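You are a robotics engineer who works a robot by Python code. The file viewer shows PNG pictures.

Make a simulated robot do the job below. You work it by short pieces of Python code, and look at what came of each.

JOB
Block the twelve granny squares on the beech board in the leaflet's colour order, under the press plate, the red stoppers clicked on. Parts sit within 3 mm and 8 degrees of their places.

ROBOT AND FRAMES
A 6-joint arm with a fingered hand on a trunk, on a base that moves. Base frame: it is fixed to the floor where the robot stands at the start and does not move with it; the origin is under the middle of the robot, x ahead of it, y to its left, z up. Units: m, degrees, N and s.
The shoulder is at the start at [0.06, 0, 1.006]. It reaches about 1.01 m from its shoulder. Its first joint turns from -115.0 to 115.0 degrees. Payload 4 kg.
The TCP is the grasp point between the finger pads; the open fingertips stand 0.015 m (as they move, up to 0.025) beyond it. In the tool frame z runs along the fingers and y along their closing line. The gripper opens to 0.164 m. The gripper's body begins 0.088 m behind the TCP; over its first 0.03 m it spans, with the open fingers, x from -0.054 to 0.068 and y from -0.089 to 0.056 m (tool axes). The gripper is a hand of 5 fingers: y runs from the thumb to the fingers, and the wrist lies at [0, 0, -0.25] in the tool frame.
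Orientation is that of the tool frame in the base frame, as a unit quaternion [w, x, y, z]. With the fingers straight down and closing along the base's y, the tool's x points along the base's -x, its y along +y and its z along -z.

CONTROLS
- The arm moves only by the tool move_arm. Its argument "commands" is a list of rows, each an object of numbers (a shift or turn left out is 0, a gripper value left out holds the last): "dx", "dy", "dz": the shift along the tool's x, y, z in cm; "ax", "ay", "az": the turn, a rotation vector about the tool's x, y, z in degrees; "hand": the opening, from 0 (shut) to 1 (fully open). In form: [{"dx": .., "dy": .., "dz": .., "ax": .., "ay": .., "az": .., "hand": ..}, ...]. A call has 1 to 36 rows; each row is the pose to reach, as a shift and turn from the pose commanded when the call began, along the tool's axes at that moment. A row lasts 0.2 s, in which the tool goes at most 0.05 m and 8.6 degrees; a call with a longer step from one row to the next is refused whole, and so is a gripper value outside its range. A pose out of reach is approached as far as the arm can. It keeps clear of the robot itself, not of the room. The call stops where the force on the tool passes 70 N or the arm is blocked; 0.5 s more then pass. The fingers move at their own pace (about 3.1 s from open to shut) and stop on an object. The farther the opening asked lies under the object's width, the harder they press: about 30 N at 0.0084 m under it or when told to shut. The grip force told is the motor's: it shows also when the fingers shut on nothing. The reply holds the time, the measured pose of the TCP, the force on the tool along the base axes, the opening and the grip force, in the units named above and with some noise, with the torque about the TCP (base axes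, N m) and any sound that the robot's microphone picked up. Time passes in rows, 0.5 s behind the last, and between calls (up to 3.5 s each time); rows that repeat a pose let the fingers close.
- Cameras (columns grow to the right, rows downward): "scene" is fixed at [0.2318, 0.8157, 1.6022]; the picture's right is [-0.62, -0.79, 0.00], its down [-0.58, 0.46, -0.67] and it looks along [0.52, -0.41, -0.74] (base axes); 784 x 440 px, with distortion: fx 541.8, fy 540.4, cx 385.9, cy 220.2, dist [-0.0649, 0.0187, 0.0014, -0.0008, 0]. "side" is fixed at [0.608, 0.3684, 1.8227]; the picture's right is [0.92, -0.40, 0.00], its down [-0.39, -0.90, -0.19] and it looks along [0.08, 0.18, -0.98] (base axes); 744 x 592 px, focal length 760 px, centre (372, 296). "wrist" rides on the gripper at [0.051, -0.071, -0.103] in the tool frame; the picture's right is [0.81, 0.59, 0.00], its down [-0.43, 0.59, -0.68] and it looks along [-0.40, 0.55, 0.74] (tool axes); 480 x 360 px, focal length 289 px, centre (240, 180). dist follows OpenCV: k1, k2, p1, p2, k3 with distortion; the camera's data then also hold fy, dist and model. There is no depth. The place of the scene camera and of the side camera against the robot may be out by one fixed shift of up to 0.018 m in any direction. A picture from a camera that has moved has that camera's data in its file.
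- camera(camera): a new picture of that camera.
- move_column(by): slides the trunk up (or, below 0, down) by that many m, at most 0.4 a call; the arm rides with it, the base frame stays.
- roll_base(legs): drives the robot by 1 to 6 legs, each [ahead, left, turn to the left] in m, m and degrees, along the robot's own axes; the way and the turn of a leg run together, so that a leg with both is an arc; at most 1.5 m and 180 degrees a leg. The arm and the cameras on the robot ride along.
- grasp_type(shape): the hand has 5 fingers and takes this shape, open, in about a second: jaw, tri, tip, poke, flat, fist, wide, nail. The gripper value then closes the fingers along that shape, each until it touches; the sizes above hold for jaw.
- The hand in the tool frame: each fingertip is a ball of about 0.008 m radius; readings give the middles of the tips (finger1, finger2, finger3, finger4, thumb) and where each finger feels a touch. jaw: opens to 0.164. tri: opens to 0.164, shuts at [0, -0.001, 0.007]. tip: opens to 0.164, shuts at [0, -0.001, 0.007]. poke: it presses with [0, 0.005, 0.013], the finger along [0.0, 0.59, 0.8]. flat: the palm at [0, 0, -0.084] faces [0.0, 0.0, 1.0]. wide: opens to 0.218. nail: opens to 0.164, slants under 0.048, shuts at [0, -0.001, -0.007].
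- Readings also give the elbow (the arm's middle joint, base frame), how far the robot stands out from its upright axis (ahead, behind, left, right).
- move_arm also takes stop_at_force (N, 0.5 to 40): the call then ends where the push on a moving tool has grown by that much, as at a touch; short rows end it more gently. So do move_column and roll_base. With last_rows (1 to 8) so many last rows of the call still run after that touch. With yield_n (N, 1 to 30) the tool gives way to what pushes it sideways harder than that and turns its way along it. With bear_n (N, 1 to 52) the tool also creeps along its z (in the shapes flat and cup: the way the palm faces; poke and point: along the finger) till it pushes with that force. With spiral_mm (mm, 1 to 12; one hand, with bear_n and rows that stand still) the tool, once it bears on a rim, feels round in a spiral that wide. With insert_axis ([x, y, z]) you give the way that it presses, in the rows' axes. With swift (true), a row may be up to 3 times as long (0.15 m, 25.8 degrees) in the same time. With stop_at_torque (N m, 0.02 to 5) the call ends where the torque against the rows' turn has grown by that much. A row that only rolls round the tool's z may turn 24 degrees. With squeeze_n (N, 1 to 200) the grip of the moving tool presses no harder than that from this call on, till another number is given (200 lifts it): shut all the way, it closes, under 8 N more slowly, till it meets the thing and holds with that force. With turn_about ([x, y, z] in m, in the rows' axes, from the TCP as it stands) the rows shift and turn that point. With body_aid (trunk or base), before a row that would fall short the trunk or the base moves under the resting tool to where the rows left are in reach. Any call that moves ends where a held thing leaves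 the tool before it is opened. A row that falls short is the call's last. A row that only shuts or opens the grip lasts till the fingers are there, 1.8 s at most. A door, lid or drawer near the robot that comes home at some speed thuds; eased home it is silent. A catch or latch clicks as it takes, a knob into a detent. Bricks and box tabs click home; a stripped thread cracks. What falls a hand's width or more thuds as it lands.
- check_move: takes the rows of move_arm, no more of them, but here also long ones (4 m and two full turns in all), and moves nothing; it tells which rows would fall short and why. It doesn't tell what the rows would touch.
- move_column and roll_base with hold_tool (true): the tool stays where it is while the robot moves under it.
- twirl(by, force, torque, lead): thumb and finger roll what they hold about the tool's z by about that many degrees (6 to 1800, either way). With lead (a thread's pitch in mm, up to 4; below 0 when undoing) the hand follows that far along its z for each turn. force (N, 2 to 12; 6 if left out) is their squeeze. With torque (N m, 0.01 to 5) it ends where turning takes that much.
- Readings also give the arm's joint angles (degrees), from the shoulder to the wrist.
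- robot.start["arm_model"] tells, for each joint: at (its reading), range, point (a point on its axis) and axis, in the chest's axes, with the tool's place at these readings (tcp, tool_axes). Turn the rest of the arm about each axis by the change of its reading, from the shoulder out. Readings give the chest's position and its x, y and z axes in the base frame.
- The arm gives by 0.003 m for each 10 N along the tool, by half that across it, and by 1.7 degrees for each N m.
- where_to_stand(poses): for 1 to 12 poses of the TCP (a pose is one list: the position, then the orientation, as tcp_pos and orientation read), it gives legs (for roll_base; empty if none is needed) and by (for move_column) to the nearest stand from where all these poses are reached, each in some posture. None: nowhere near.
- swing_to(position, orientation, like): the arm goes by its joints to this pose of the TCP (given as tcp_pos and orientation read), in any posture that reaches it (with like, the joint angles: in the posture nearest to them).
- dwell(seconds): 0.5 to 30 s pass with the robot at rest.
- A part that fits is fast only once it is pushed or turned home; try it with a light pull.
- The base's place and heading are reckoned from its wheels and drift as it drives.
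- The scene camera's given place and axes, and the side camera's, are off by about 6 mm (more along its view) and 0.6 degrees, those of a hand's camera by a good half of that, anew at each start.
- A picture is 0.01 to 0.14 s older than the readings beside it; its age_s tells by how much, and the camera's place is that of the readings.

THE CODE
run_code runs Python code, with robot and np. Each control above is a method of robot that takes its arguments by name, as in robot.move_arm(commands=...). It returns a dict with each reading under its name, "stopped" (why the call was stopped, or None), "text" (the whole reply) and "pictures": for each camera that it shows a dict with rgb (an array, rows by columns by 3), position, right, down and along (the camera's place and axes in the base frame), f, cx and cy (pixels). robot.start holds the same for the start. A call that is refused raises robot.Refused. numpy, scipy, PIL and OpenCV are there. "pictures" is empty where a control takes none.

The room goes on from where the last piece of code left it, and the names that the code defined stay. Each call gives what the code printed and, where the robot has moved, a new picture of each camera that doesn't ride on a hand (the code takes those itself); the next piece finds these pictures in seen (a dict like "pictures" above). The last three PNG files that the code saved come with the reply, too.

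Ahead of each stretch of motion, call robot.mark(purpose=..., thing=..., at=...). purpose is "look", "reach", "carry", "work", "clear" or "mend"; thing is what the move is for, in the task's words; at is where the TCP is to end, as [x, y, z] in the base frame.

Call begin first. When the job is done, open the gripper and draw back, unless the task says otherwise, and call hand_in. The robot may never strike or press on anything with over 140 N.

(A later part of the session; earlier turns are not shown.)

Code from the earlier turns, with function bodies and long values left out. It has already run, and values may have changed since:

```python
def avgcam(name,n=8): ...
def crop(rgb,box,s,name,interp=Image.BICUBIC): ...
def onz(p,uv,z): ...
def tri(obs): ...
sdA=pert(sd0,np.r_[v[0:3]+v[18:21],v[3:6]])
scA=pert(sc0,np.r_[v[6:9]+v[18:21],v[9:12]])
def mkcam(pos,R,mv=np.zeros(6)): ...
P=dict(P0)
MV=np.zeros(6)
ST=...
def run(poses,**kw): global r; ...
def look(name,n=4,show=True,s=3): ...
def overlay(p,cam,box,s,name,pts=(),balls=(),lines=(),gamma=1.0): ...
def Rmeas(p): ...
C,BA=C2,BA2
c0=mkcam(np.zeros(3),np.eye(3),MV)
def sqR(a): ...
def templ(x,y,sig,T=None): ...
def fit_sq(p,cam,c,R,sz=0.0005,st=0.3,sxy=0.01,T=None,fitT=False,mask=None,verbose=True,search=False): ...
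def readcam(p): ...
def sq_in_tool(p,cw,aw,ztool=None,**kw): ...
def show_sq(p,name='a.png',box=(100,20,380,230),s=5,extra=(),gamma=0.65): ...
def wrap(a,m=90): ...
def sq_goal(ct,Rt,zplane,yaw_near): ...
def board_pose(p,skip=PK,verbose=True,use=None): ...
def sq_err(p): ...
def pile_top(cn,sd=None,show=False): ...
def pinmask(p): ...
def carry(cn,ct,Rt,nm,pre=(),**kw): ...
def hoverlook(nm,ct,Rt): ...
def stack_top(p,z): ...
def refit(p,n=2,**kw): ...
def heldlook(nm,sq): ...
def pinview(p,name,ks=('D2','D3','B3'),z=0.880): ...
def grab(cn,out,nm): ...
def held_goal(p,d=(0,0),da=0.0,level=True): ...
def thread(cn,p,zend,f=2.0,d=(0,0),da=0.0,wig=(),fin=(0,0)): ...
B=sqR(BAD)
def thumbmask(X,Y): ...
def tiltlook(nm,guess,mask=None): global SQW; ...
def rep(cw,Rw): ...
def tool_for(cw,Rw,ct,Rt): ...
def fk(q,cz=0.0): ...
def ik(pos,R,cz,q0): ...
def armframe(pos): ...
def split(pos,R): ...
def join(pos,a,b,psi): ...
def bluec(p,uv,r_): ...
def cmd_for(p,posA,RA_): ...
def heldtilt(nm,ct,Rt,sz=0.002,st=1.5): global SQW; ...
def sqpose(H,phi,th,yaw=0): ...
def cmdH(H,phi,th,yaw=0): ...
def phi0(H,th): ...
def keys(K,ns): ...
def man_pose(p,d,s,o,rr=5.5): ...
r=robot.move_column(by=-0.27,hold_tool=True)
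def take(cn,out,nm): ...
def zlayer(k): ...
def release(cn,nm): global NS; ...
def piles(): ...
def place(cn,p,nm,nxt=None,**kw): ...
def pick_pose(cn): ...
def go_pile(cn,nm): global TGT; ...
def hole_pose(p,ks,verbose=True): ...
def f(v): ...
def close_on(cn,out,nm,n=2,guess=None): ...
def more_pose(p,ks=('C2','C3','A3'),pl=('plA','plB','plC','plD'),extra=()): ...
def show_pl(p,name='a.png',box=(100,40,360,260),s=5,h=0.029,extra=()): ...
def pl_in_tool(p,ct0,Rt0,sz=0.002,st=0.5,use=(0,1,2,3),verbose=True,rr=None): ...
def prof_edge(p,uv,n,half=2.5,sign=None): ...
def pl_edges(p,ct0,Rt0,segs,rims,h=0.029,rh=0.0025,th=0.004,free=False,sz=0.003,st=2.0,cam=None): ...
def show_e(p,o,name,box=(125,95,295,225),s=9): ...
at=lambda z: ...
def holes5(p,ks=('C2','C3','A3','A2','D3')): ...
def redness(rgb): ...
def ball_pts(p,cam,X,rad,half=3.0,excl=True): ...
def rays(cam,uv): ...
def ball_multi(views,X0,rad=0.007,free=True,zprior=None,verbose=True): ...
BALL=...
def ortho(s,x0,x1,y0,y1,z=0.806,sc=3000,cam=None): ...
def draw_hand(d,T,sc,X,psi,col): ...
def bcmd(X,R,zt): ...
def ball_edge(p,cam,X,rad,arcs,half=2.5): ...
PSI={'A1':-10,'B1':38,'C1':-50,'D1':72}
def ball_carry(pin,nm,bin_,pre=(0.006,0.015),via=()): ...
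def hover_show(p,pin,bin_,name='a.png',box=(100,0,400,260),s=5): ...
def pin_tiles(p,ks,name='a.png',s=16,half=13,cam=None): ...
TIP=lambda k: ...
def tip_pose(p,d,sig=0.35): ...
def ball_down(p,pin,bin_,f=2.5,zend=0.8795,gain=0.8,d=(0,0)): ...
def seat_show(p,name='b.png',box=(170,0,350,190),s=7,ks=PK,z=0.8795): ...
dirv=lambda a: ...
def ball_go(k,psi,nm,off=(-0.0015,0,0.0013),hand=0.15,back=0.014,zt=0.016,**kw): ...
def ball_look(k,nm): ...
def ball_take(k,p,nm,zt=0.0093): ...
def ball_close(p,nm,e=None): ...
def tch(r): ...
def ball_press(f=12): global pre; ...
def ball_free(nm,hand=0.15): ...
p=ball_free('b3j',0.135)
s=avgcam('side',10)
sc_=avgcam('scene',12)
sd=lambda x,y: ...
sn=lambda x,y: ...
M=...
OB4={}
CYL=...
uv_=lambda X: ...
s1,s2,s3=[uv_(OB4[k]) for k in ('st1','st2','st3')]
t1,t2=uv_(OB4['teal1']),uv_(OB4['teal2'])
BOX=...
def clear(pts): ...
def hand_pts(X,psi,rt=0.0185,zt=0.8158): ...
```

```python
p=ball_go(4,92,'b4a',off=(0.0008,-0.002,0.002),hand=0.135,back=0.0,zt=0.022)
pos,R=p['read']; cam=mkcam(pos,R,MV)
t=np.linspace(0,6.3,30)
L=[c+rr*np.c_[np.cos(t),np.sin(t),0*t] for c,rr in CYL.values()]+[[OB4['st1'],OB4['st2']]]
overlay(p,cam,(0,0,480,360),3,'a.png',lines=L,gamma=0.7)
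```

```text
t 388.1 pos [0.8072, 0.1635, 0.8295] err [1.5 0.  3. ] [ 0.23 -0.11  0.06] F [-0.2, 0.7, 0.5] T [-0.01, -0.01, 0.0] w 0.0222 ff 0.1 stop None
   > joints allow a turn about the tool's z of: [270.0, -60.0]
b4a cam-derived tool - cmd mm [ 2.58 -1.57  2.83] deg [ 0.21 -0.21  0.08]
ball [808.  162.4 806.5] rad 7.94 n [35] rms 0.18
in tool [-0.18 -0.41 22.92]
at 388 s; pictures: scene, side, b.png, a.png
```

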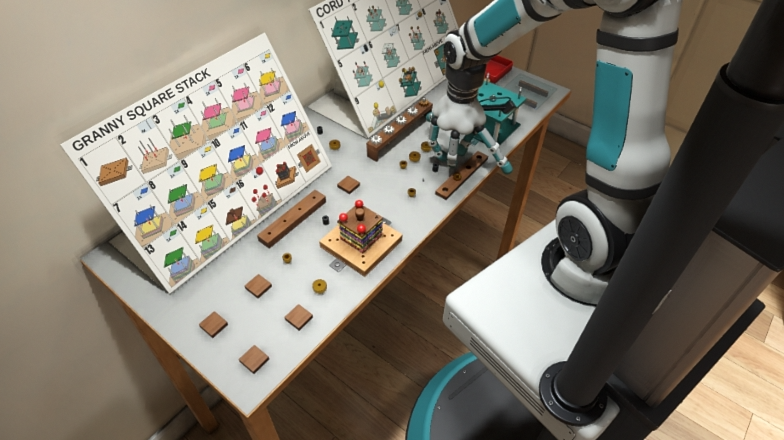

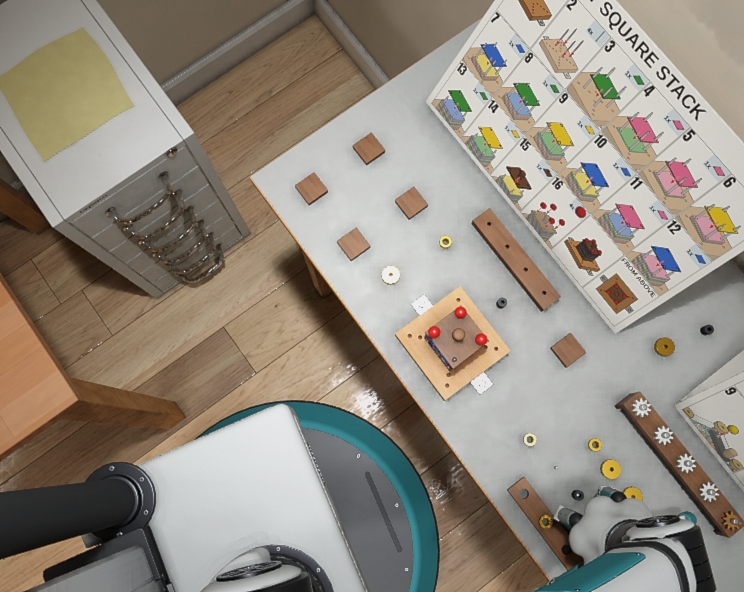

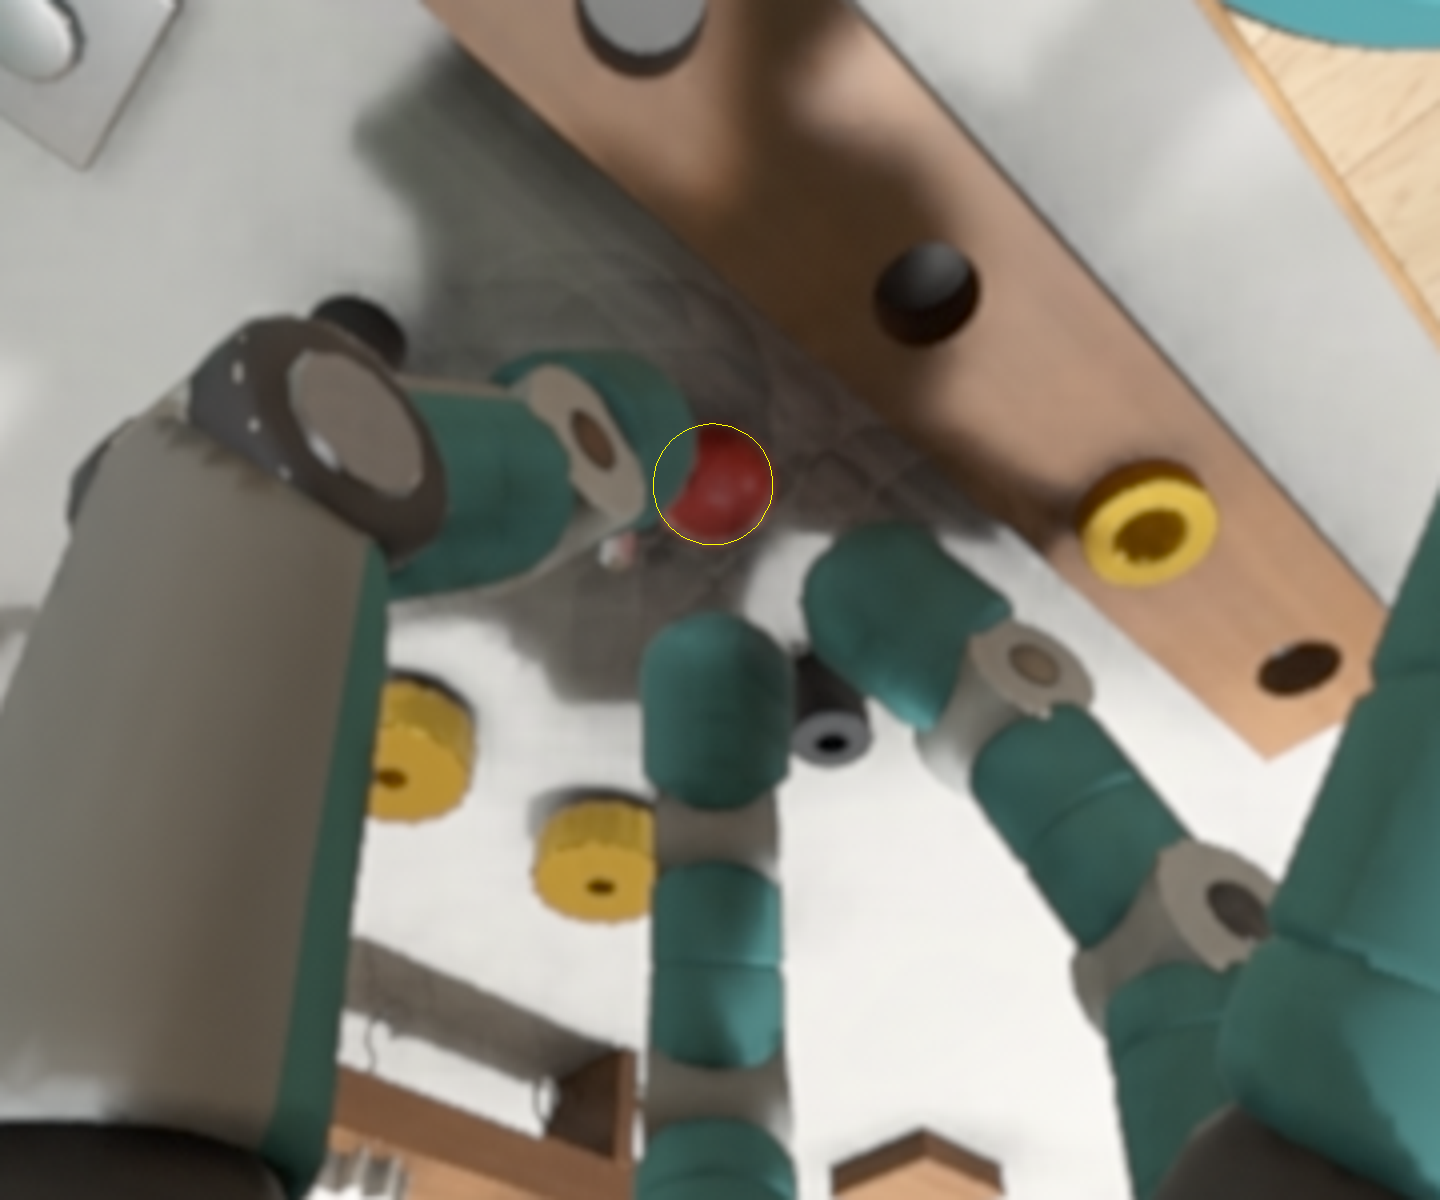

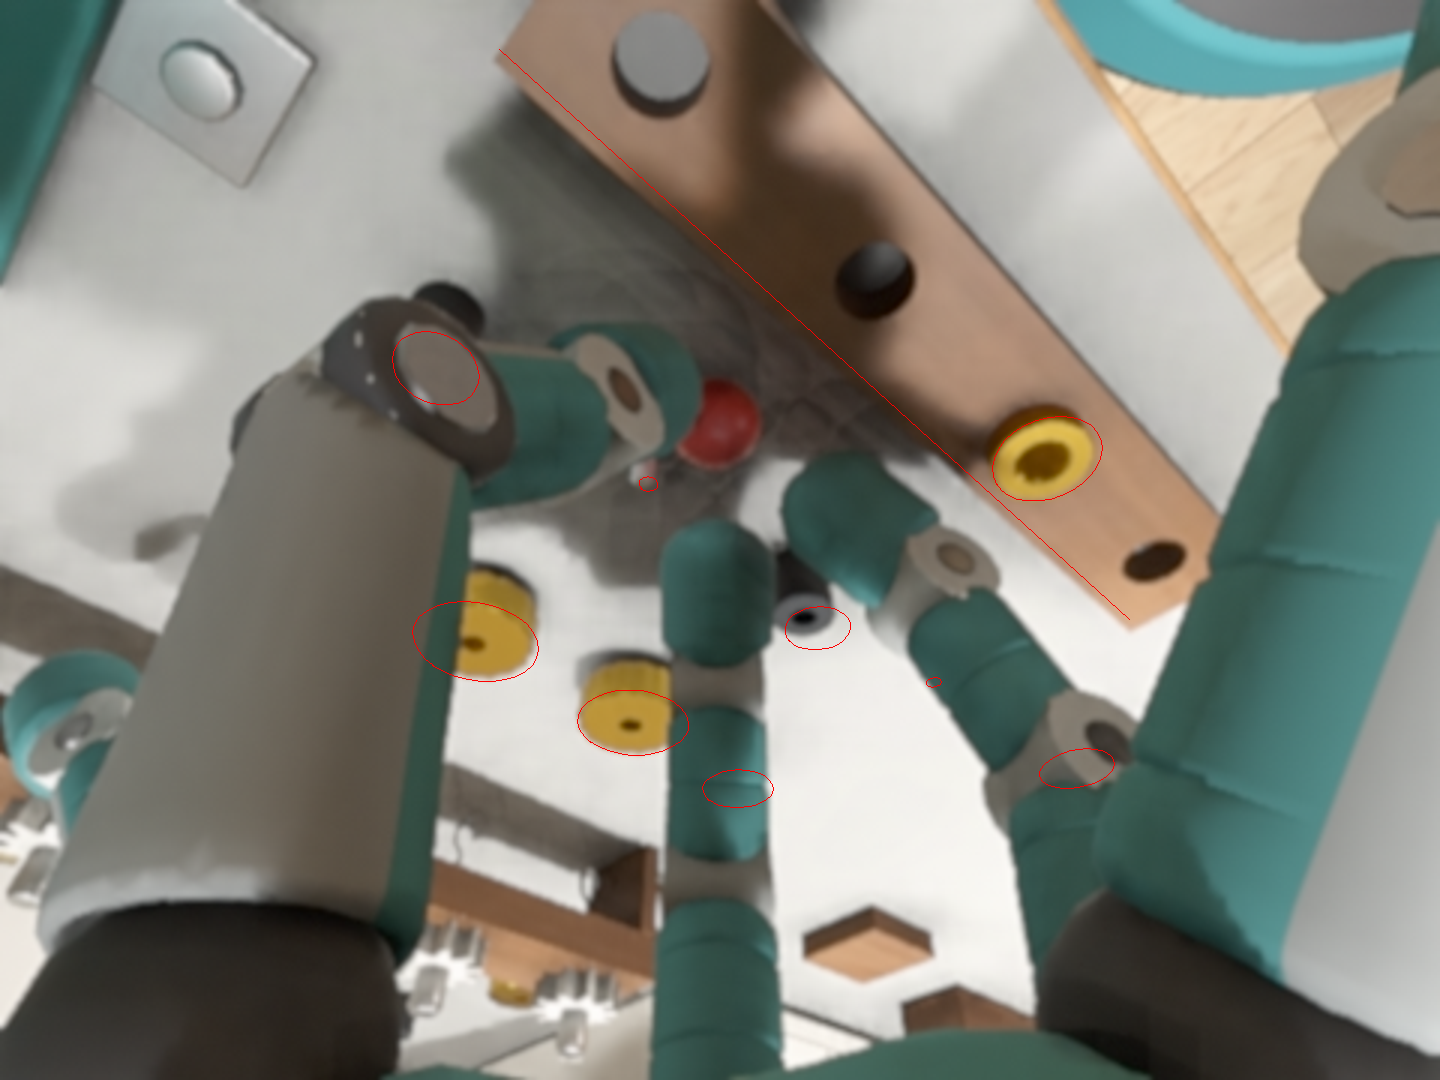

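```python
X,res=tri([(cam,np.array([803,614])/3),(sdA,sd(546,525))]); print(X,res); CYL['sp1']=(X,0.006)
X,res=tri([(cam,np.array([642,476])/3),(sdA,sd(691,719))]); print(X,res)
print(clear(hand_pts(BALL[4],92,rt=0.019)[0]))
if clear(hand_pts(BALL[4],92,rt=0.019)[0])[0]>0.002:
    p,e=ball_take(4,p,'b4b',zt=0.0100); print(e)
```

```text
[0.81507264 0.2063625  0.81502515] [array([ 1.4, -0.6]), array([ 0.7, -0.1])]
[0.82483909 0.16382186 0.80800234] [array([ 0.6, -0.2]), array([ 0.3, -0. ])]
(np.float64(0.004732605958940653), 'f3-peg')
t 389.4 pos [0.8072, 0.1626, 0.817] err [ 1.5 -0.5  3.4] [0.23 0.   0.06] F [-0.7, -0.5, -0.6] T [-0.02, -0.04, 0.01] w 0.0222 ff 0.1 stop None
   > joints allow a turn about the tool's z of: [270.0, -60.0]
b4b cam-derived tool - cmd mm [ 1.98 -1.28  3.98] deg [ 0.25 -0.17  0.2 ]
ball [808.78 162.8  806.5 ] rad 7.99 n [43] rms 0.25
in tool [-1.34  0.5  10.79]
[-0.00114334  0.00050075  0.00078777]
at 389 s; pictures: scene, side, b.png
```

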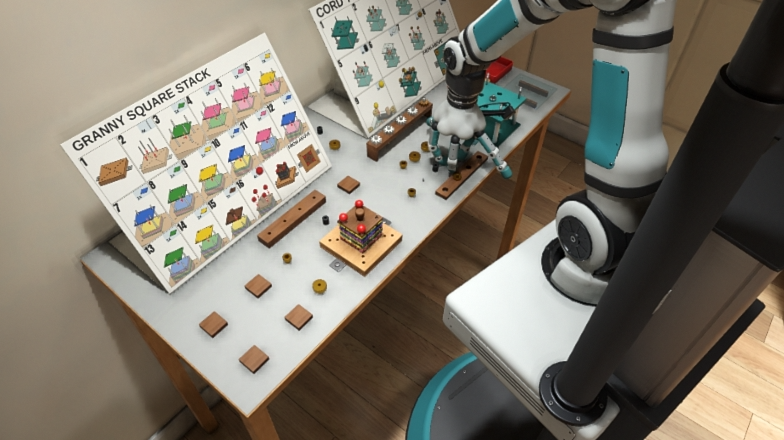

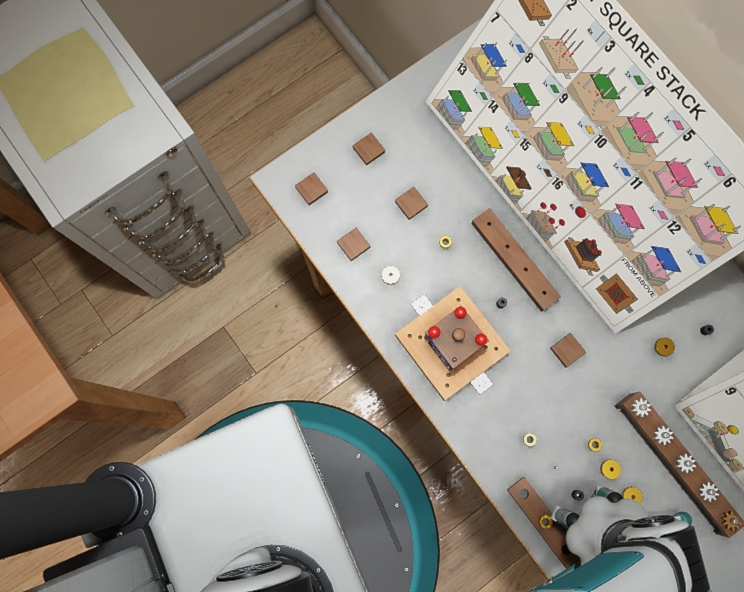

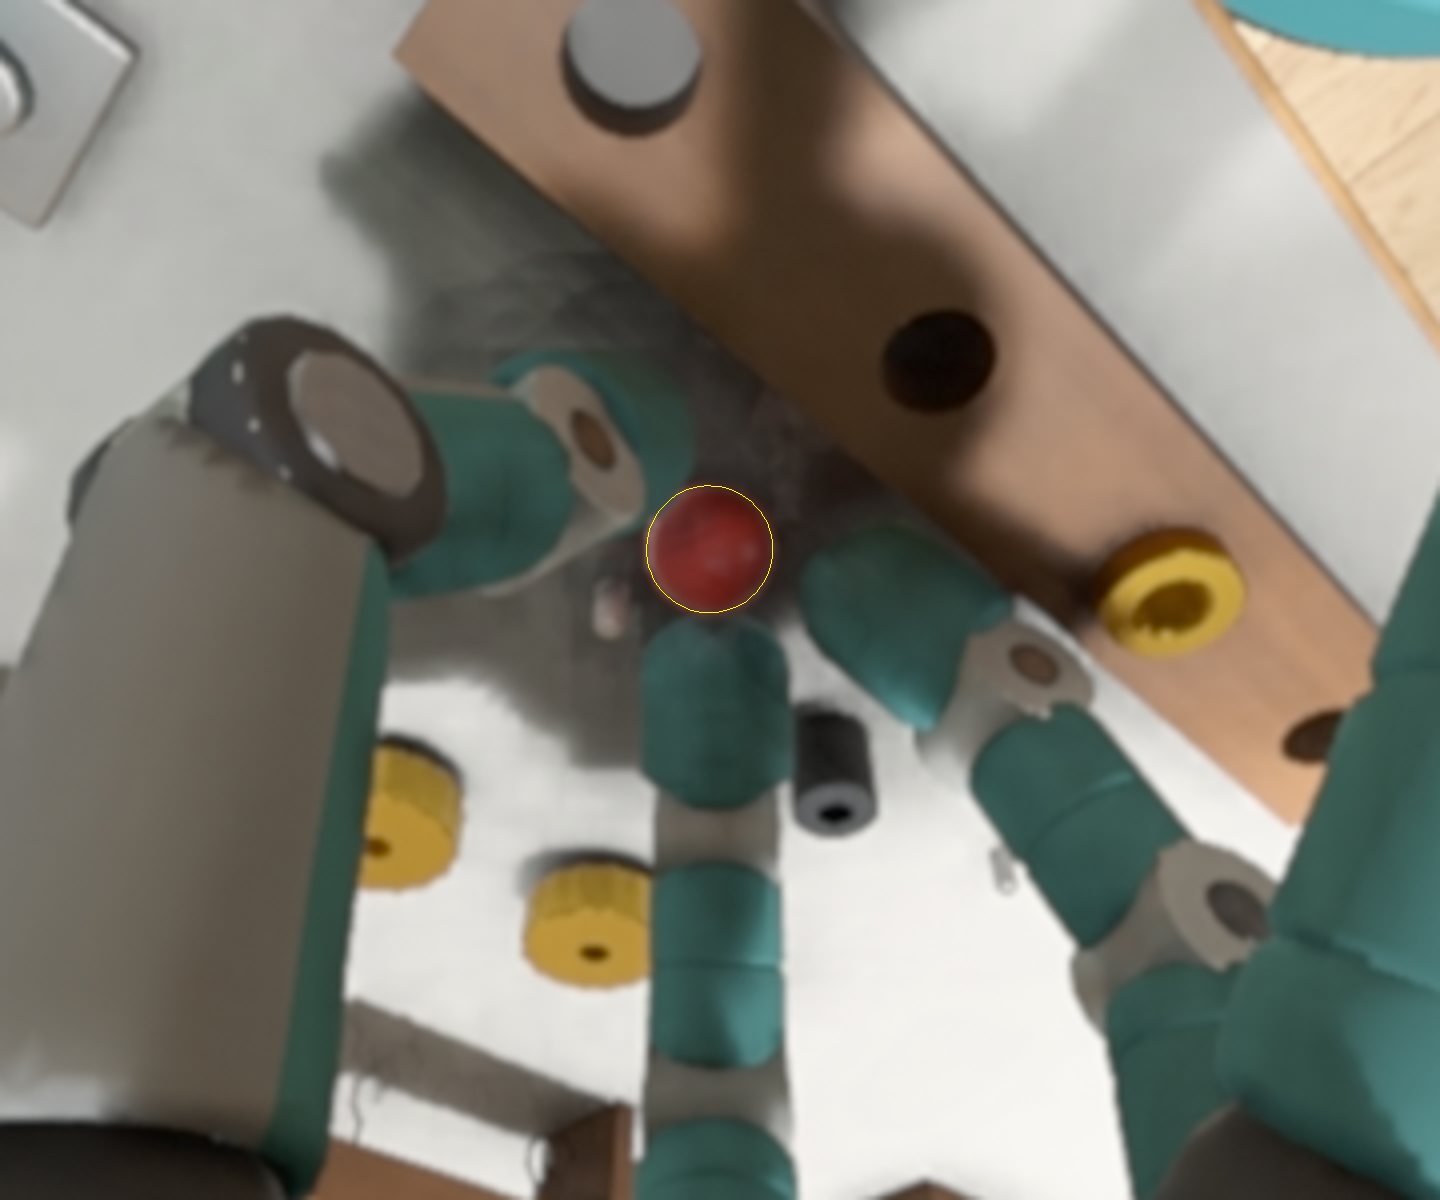

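```python
g=ST['pos']+ST['R']@[-0.0006,-0.0002,0]
ps=[(g-[0,0,z],ST['R'],None) for z in (0.0007,0.0014,0.002,0.0026)]
robot.mark(purpose='reach',thing='red stopper',at=[float(x) for x in ps[-1][0]])
run(ps,stop_at_force=1.0)
if r['stopped']: ST['pos']=np.r_[ST['aim'][0][:2],r['tcp_pos'][2]-0.003]
p=ball_look(4,'b4b2'); bt=p['bt']; d=bt-c0['position']; b88=c0['position']+d*(0.0088-c0['position'][2])/d[2]; print(np.round(b88*1e3,2),ST['pos'])
```

```text
t 390.9 pos [0.8086, 0.1612, 0.8153] err [ 2.3 -1.7  4.3] [ 0.23 -0.11  0.06] F [-0.3, 0.2, 0.3] T [0.0, 0.0, -0.01] w 0.0226 ff 0.0 stop stopped in row 4: the force on the tool changed by as much as was asked; the commanded pose now lies on the row's line, as far along as the tool got
   > joints allow a turn about the tool's z of: [270.0, -60.0]
   > stopped in row 4: the force on the tool changed by as much as was asked; the commanded pose now lies on the row's line, as far along as the tool got
b4b2 cam-derived tool - cmd mm [ 1.52 -1.81  3.17] deg [ 0.25 -0.18  0.1 ]
ball [807.51 161.33 806.5 ] rad 7.97 n [44] rms 0.3
in tool [0.71 0.17 8.88]
[0.75 0.12 8.8 ] [0.80630099 0.16290774 0.8123    ]
at 391 s; pictures: scene, side, b.png
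```

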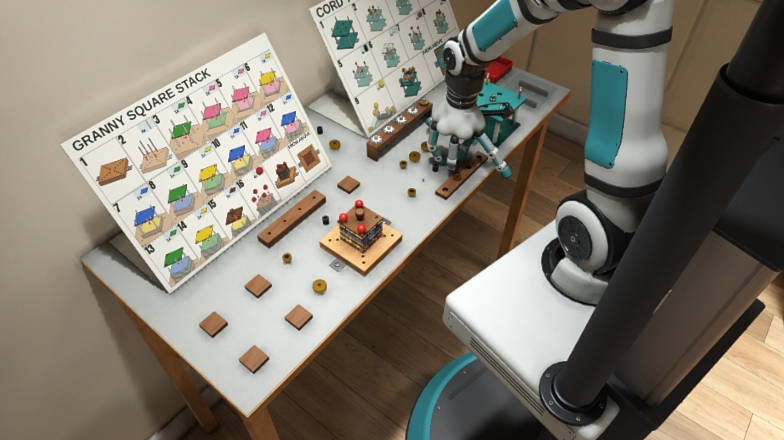

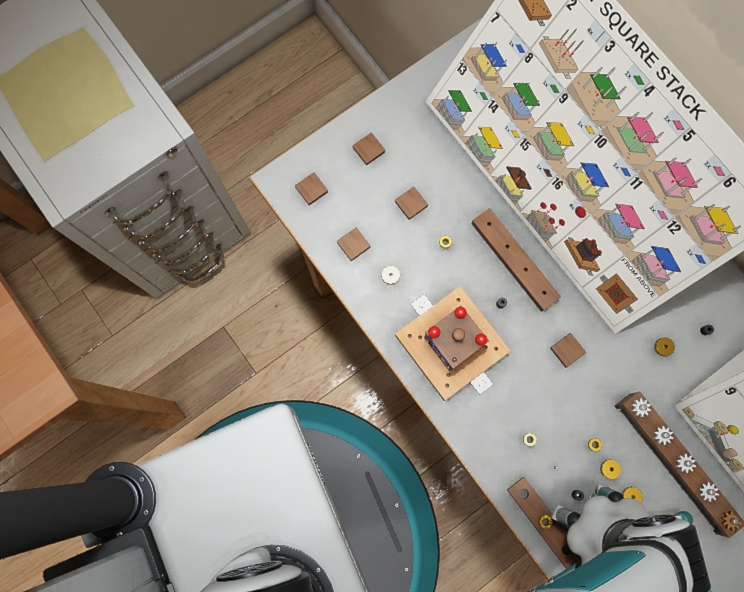

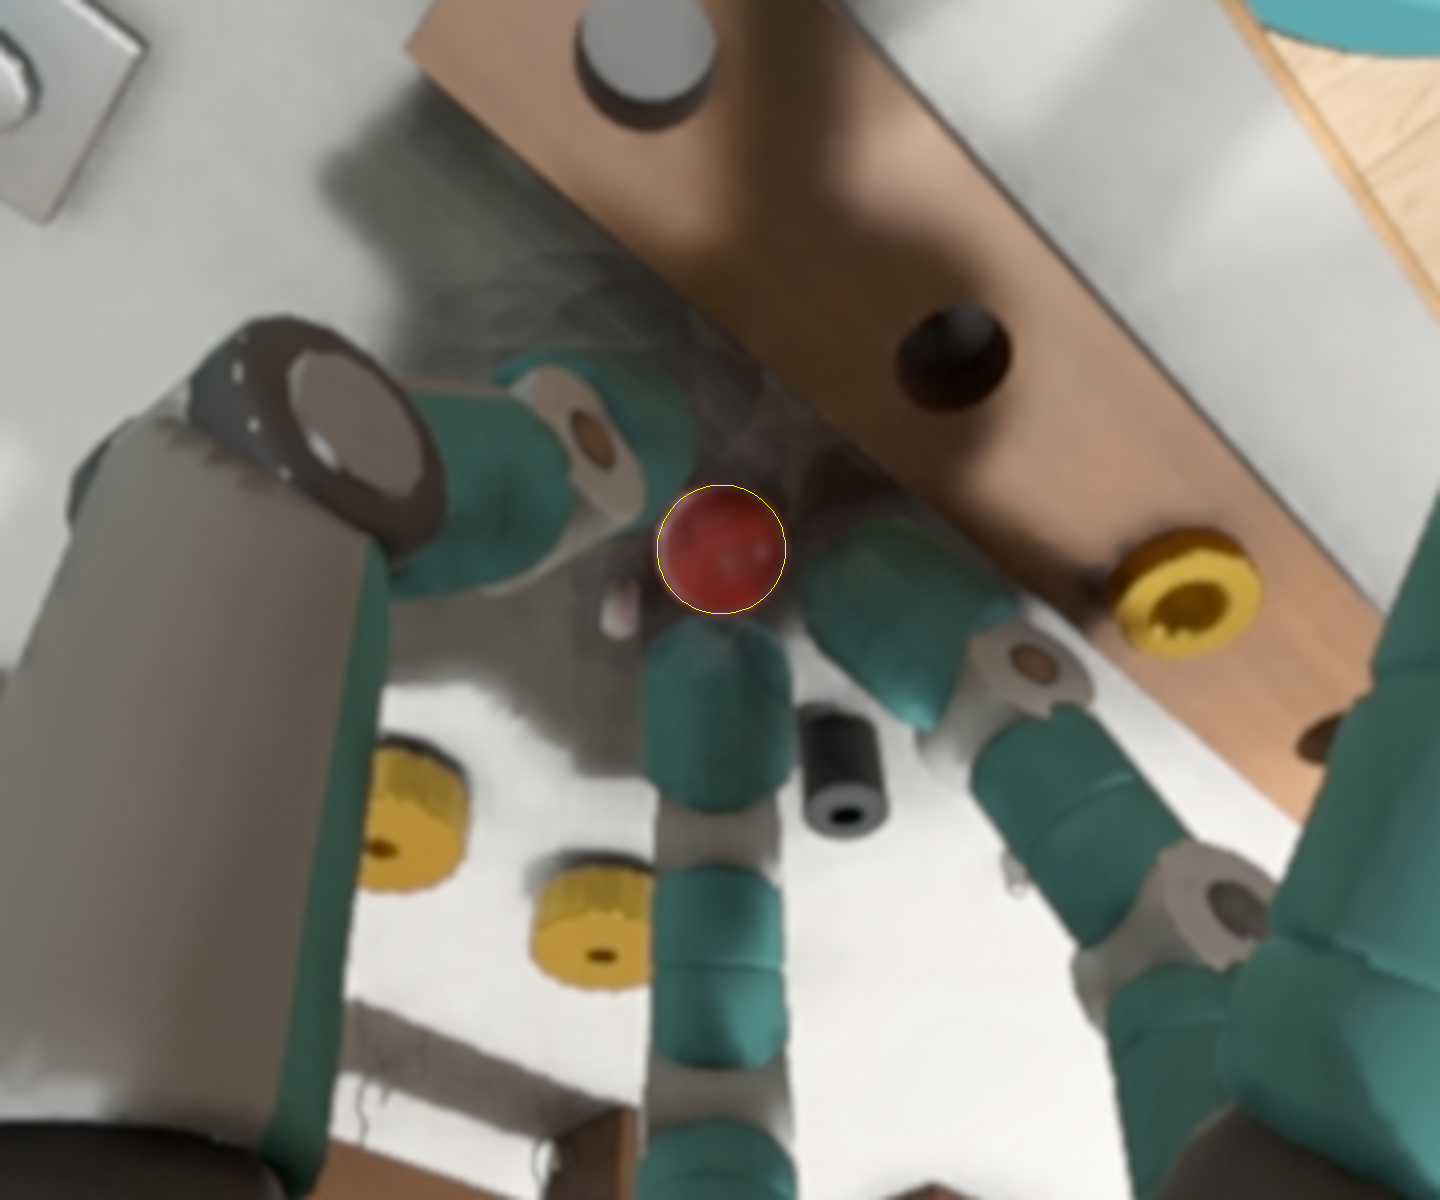

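```python
p=ball_close(p,'b4c',np.array([0.0004,0.0,-0.0003]))
for psi in (156,160,164,168,172):
    act,_=hand_pts(np.r_[P['C1'][:2],0],psi,rt=0.019,zt=0.887); o=[]
    for k in ('B1','D1'): o.append(min((np.linalg.norm(X-np.r_[P[k][:2],0.879])-rad-0.008,nm) for nm,X,rad in act))
    o.append(min((np.hypot(max(np.hypot(*(X-C)[:2])-0.008,0),max(X[2]-0.892,0))-rad,nm) for nm,X,rad in act)); print(psi,[(round(a*1e3,1),b) for a,b in o])
```

```text
t 392.4 pos [0.8086, 0.1612, 0.8156] err [ 2.7 -1.7  3. ] [ 0.23 -0.11  0.06] F [0.7, 0.4, 1.3] T [-0.01, -0.02, 0.0] w 0.0105 ff 5.9 stop None
   > mean force: [0.07, 0.28, 1.96]
   > touch: [-, [0.004, 0.0054, 0.0086], [-0.004, 0.0053, 0.0073], -, [0.0003, -0.0079, 0.0077]]
   > joints allow a turn about the tool's z of: [270.0, -60.0]
b4c cam-derived tool - cmd mm [ 1.93 -1.81  3.06] deg [ 0.24 -0.19  0.09]
[[0.1063, -0.0347, -0.0061], [0.0079, 0.0102, 0.0073], [-0.0071, 0.01, 0.0074], [-0.1035, -0.0333, -0.0008], [0.0002, -0.0144, 0.0061]]
156 [(np.float64(10.2), 'th'), (np.float64(2.9), 'f3'), (np.float64(10.8), 'f3')]
160 [(np.float64(8.6), 'th'), (np.float64(4.3), 'f3'), (np.float64(12.0), 'f3')]
164 [(np.float64(7.0), 'th'), (np.float64(5.9), 'f3'), (np.float64(13.3), 'f3')]
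168 [(np.float64(5.5), 'th'), (np.float64(7.5), 'f3'), (np.float64(12.7), 'th')]
172 [(np.float64(4.2), 'th'), (np.float64(9.2), 'f3'), (np.float64(11.5), 'th')]
at 392 s; pictures: scene, side, a.png
```

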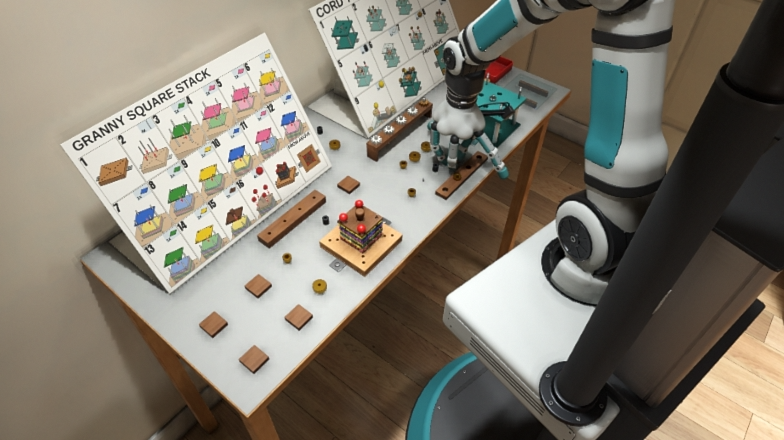

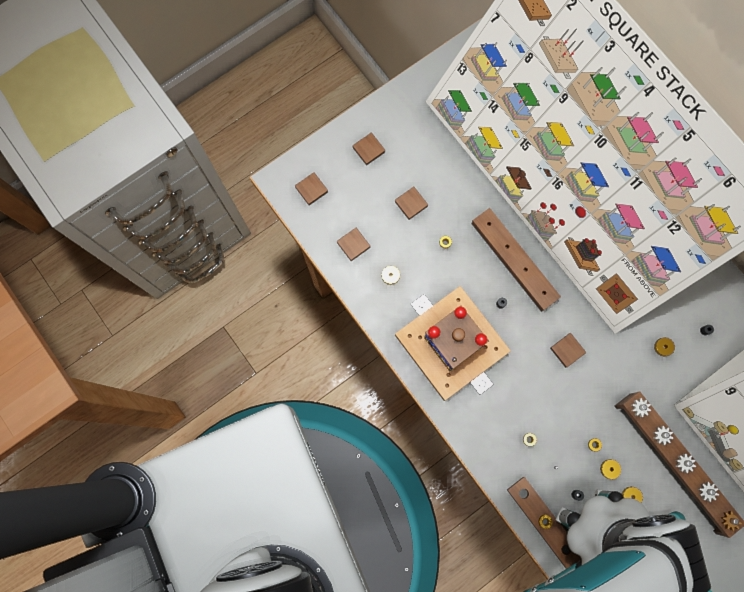

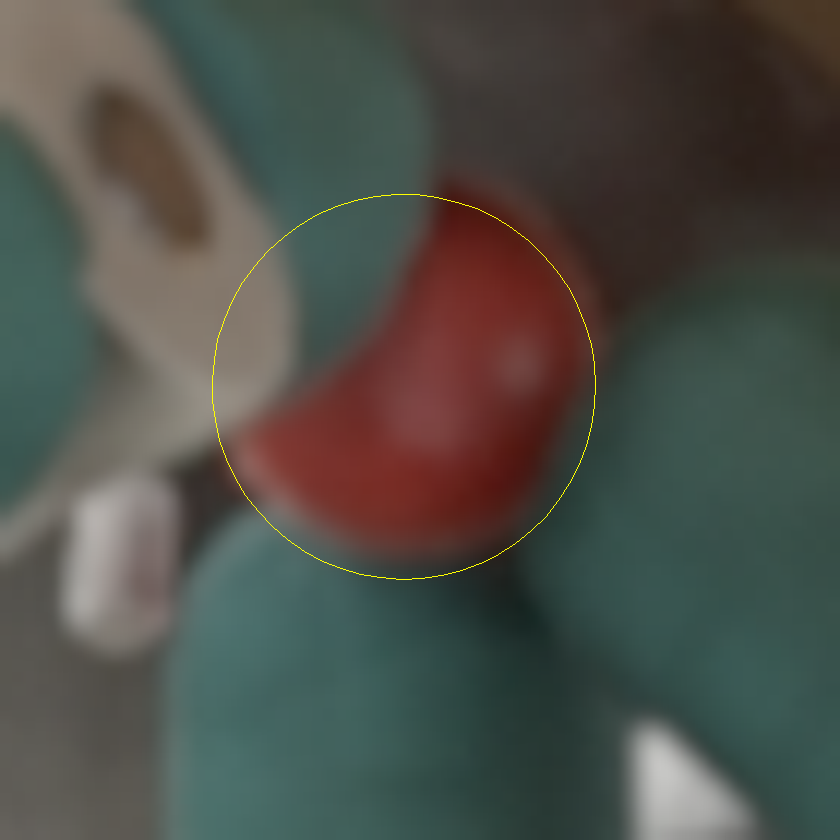

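```python
PSI['C1']=165; BIN4=np.array([0.0004,-0.0007,0.0094])
p=ball_carry('C1','b4e',BIN4,pre=(0.002,0.007,0.016)); hover_show(p,'C1',BIN4,'b.png',box=(60,0,420,280),s=4); overlay(p,c0,(205,125,275,195),12,'a.png',balls=[(BIN4,0.008)],gamma=0.6); print(r['fingertips'])
```

```text
t 397.9 pos [0.734, 0.4251, 0.9044] err [ 1.6 -2.1  4.5] [0.09 0.07 0.3 ] F [-0.3, 0.1, -0.2] T [0.0, -0.03, 0.0] w 0.0105 ff 5.9 stop None
   > touch: [-, [0.0034, 0.0056, 0.0083], [-0.002, 0.0048, 0.0079], -, [0.0, -0.0086, 0.0077]]
   > joints allow a turn about the tool's z of: [300.0, -30.0]
b4e cam-derived tool - cmd mm [ 0.29 -0.9   4.92] deg [0.27 0.1  0.07]
board pnp rms 0.33 tool [0.73245 0.42639 0.90452] -cmd [ 0.08 -0.8   4.62] -read [-0.88  0.7  -0.09] rot [0.19 0.09 0.2 ] ['B2', 'C2', 'C3']
ball - pin (u,v,z) mm [-0.26  0.81 15.12]
[[0.0891, -0.0281, 0.0046], [0.0079, 0.0102, 0.0073], [-0.0071, 0.01, 0.0074], [-0.0902, -0.0287, 0.0041], [0.0002, -0.0144, 0.0061]]
at 398 s; pictures: scene, side, b.png, a.png
```

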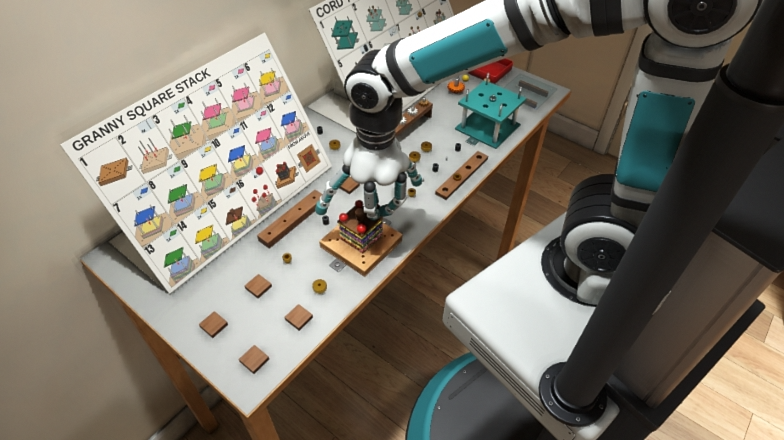

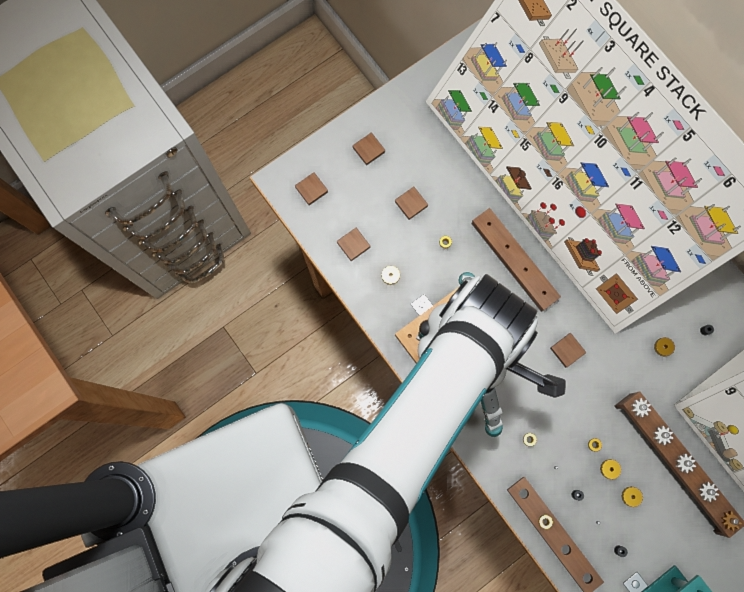

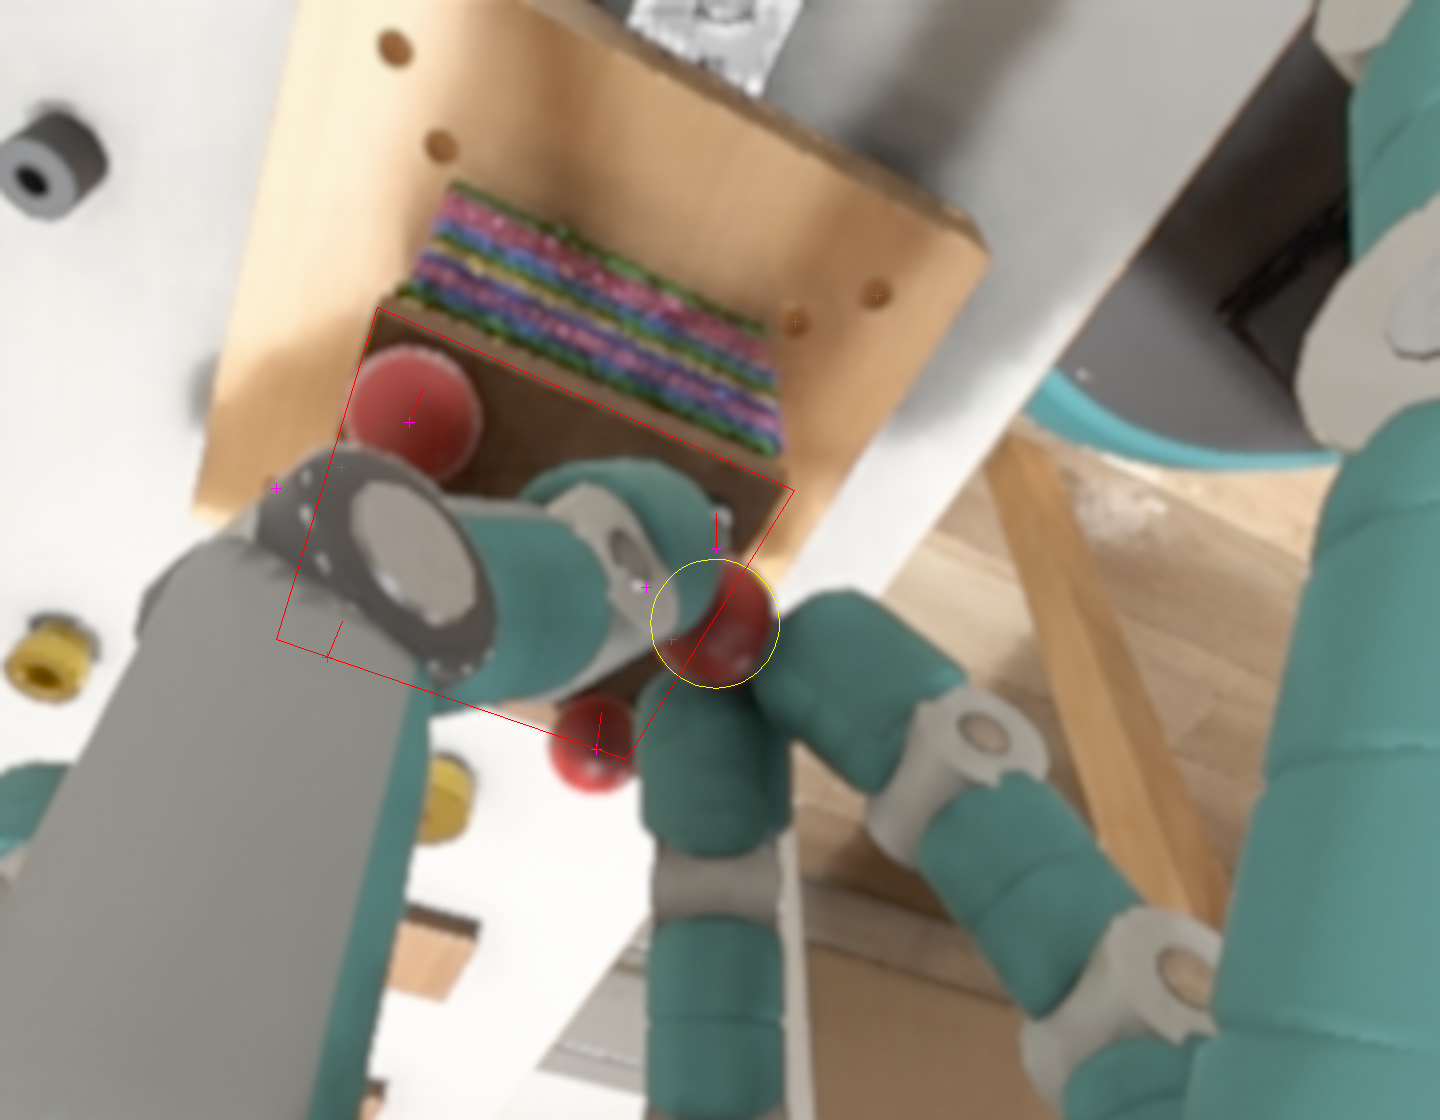

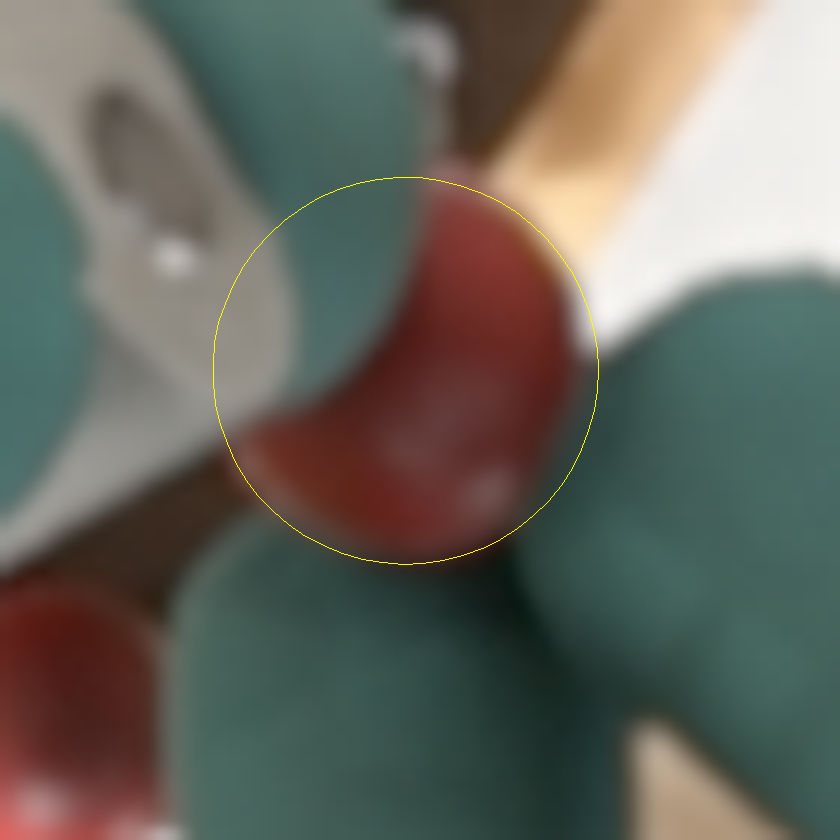

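```python
BIN4=np.array([0.0005,-0.0009,0.0094])
ball_down(p,'C1',BIN4,gain=0.8)
p=look('b4f',n=8,show=False); readcam(p); board_pose(p); hover_show(p,'C1',BIN4,'b.png',box=(60,0,420,280),s=4); print(r['fingertips'])
overlay(p,c0,(205,125,275,195),12,'a.png',balls=[(BIN4,0.008)],gamma=0.6)
T_=tch(r)
if not r['stopped'] and len(T_)==3 and T_[:,2].mean()>0.007: print('snap',ball_press())
```

```text
t 400.6 pos [0.7322, 0.4264, 0.8894] err [-0.4 -0.3  5.1] [0.09 0.07 0.3 ] F [0.7, 0.7, 0.3] T [0.0, 0.01, 0.02] w 0.0106 ff 6.2 stop None
   > touch: [-, [0.0039, 0.0073, 0.0078], [-0.0037, 0.0056, 0.0089], -, [0.0003, -0.0079, 0.008]]
   > joints allow a turn about the tool's z of: [300.0, -30.0]
ball centre z by reading 0.88
b4f cam-derived tool - cmd mm [ 0.42 -0.08  4.14] deg [0.29 0.09 0.05]
board pnp rms 0.13 tool [0.73187 0.42606 0.88871] -cmd [-0.71 -0.66  4.42] -read [-0.73 -0.46 -0.21] rot [0.19 0.08 0.19] ['B2', 'C2', 'C3']
ball - pin (u,v,z) mm [-0.76  0.43 -0.69]
[[0.0891, -0.0281, 0.0046], [0.0079, 0.0102, 0.0073], [-0.0085, 0.0099, 0.0071], [-0.0889, -0.0288, 0.0054], [0.0005, -0.0142, 0.0062]]
t 402.0 pos [0.7333, 0.4267, 0.8862] err [ 0.7 -0.   1.9] [0.34 0.12 0.21] F [-1.2, 0.2, 10.6] T [0.03, 0.0, -0.02] w 0.0122 ff 22.1 stop None
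   > mean force: [-0.51, 0.35, 8.83]
   > touch: [-, [0.0037, 0.0059, 0.0077], [-0.004, 0.0063, 0.0084], -, [-0.0003, -0.0074, 0.0064]]
   > joints allow a turn about the tool's z of: [300.0, -30.0]
   > heard: snap
snap True
at 402 s; pictures: scene, side, b.png, a.png
```

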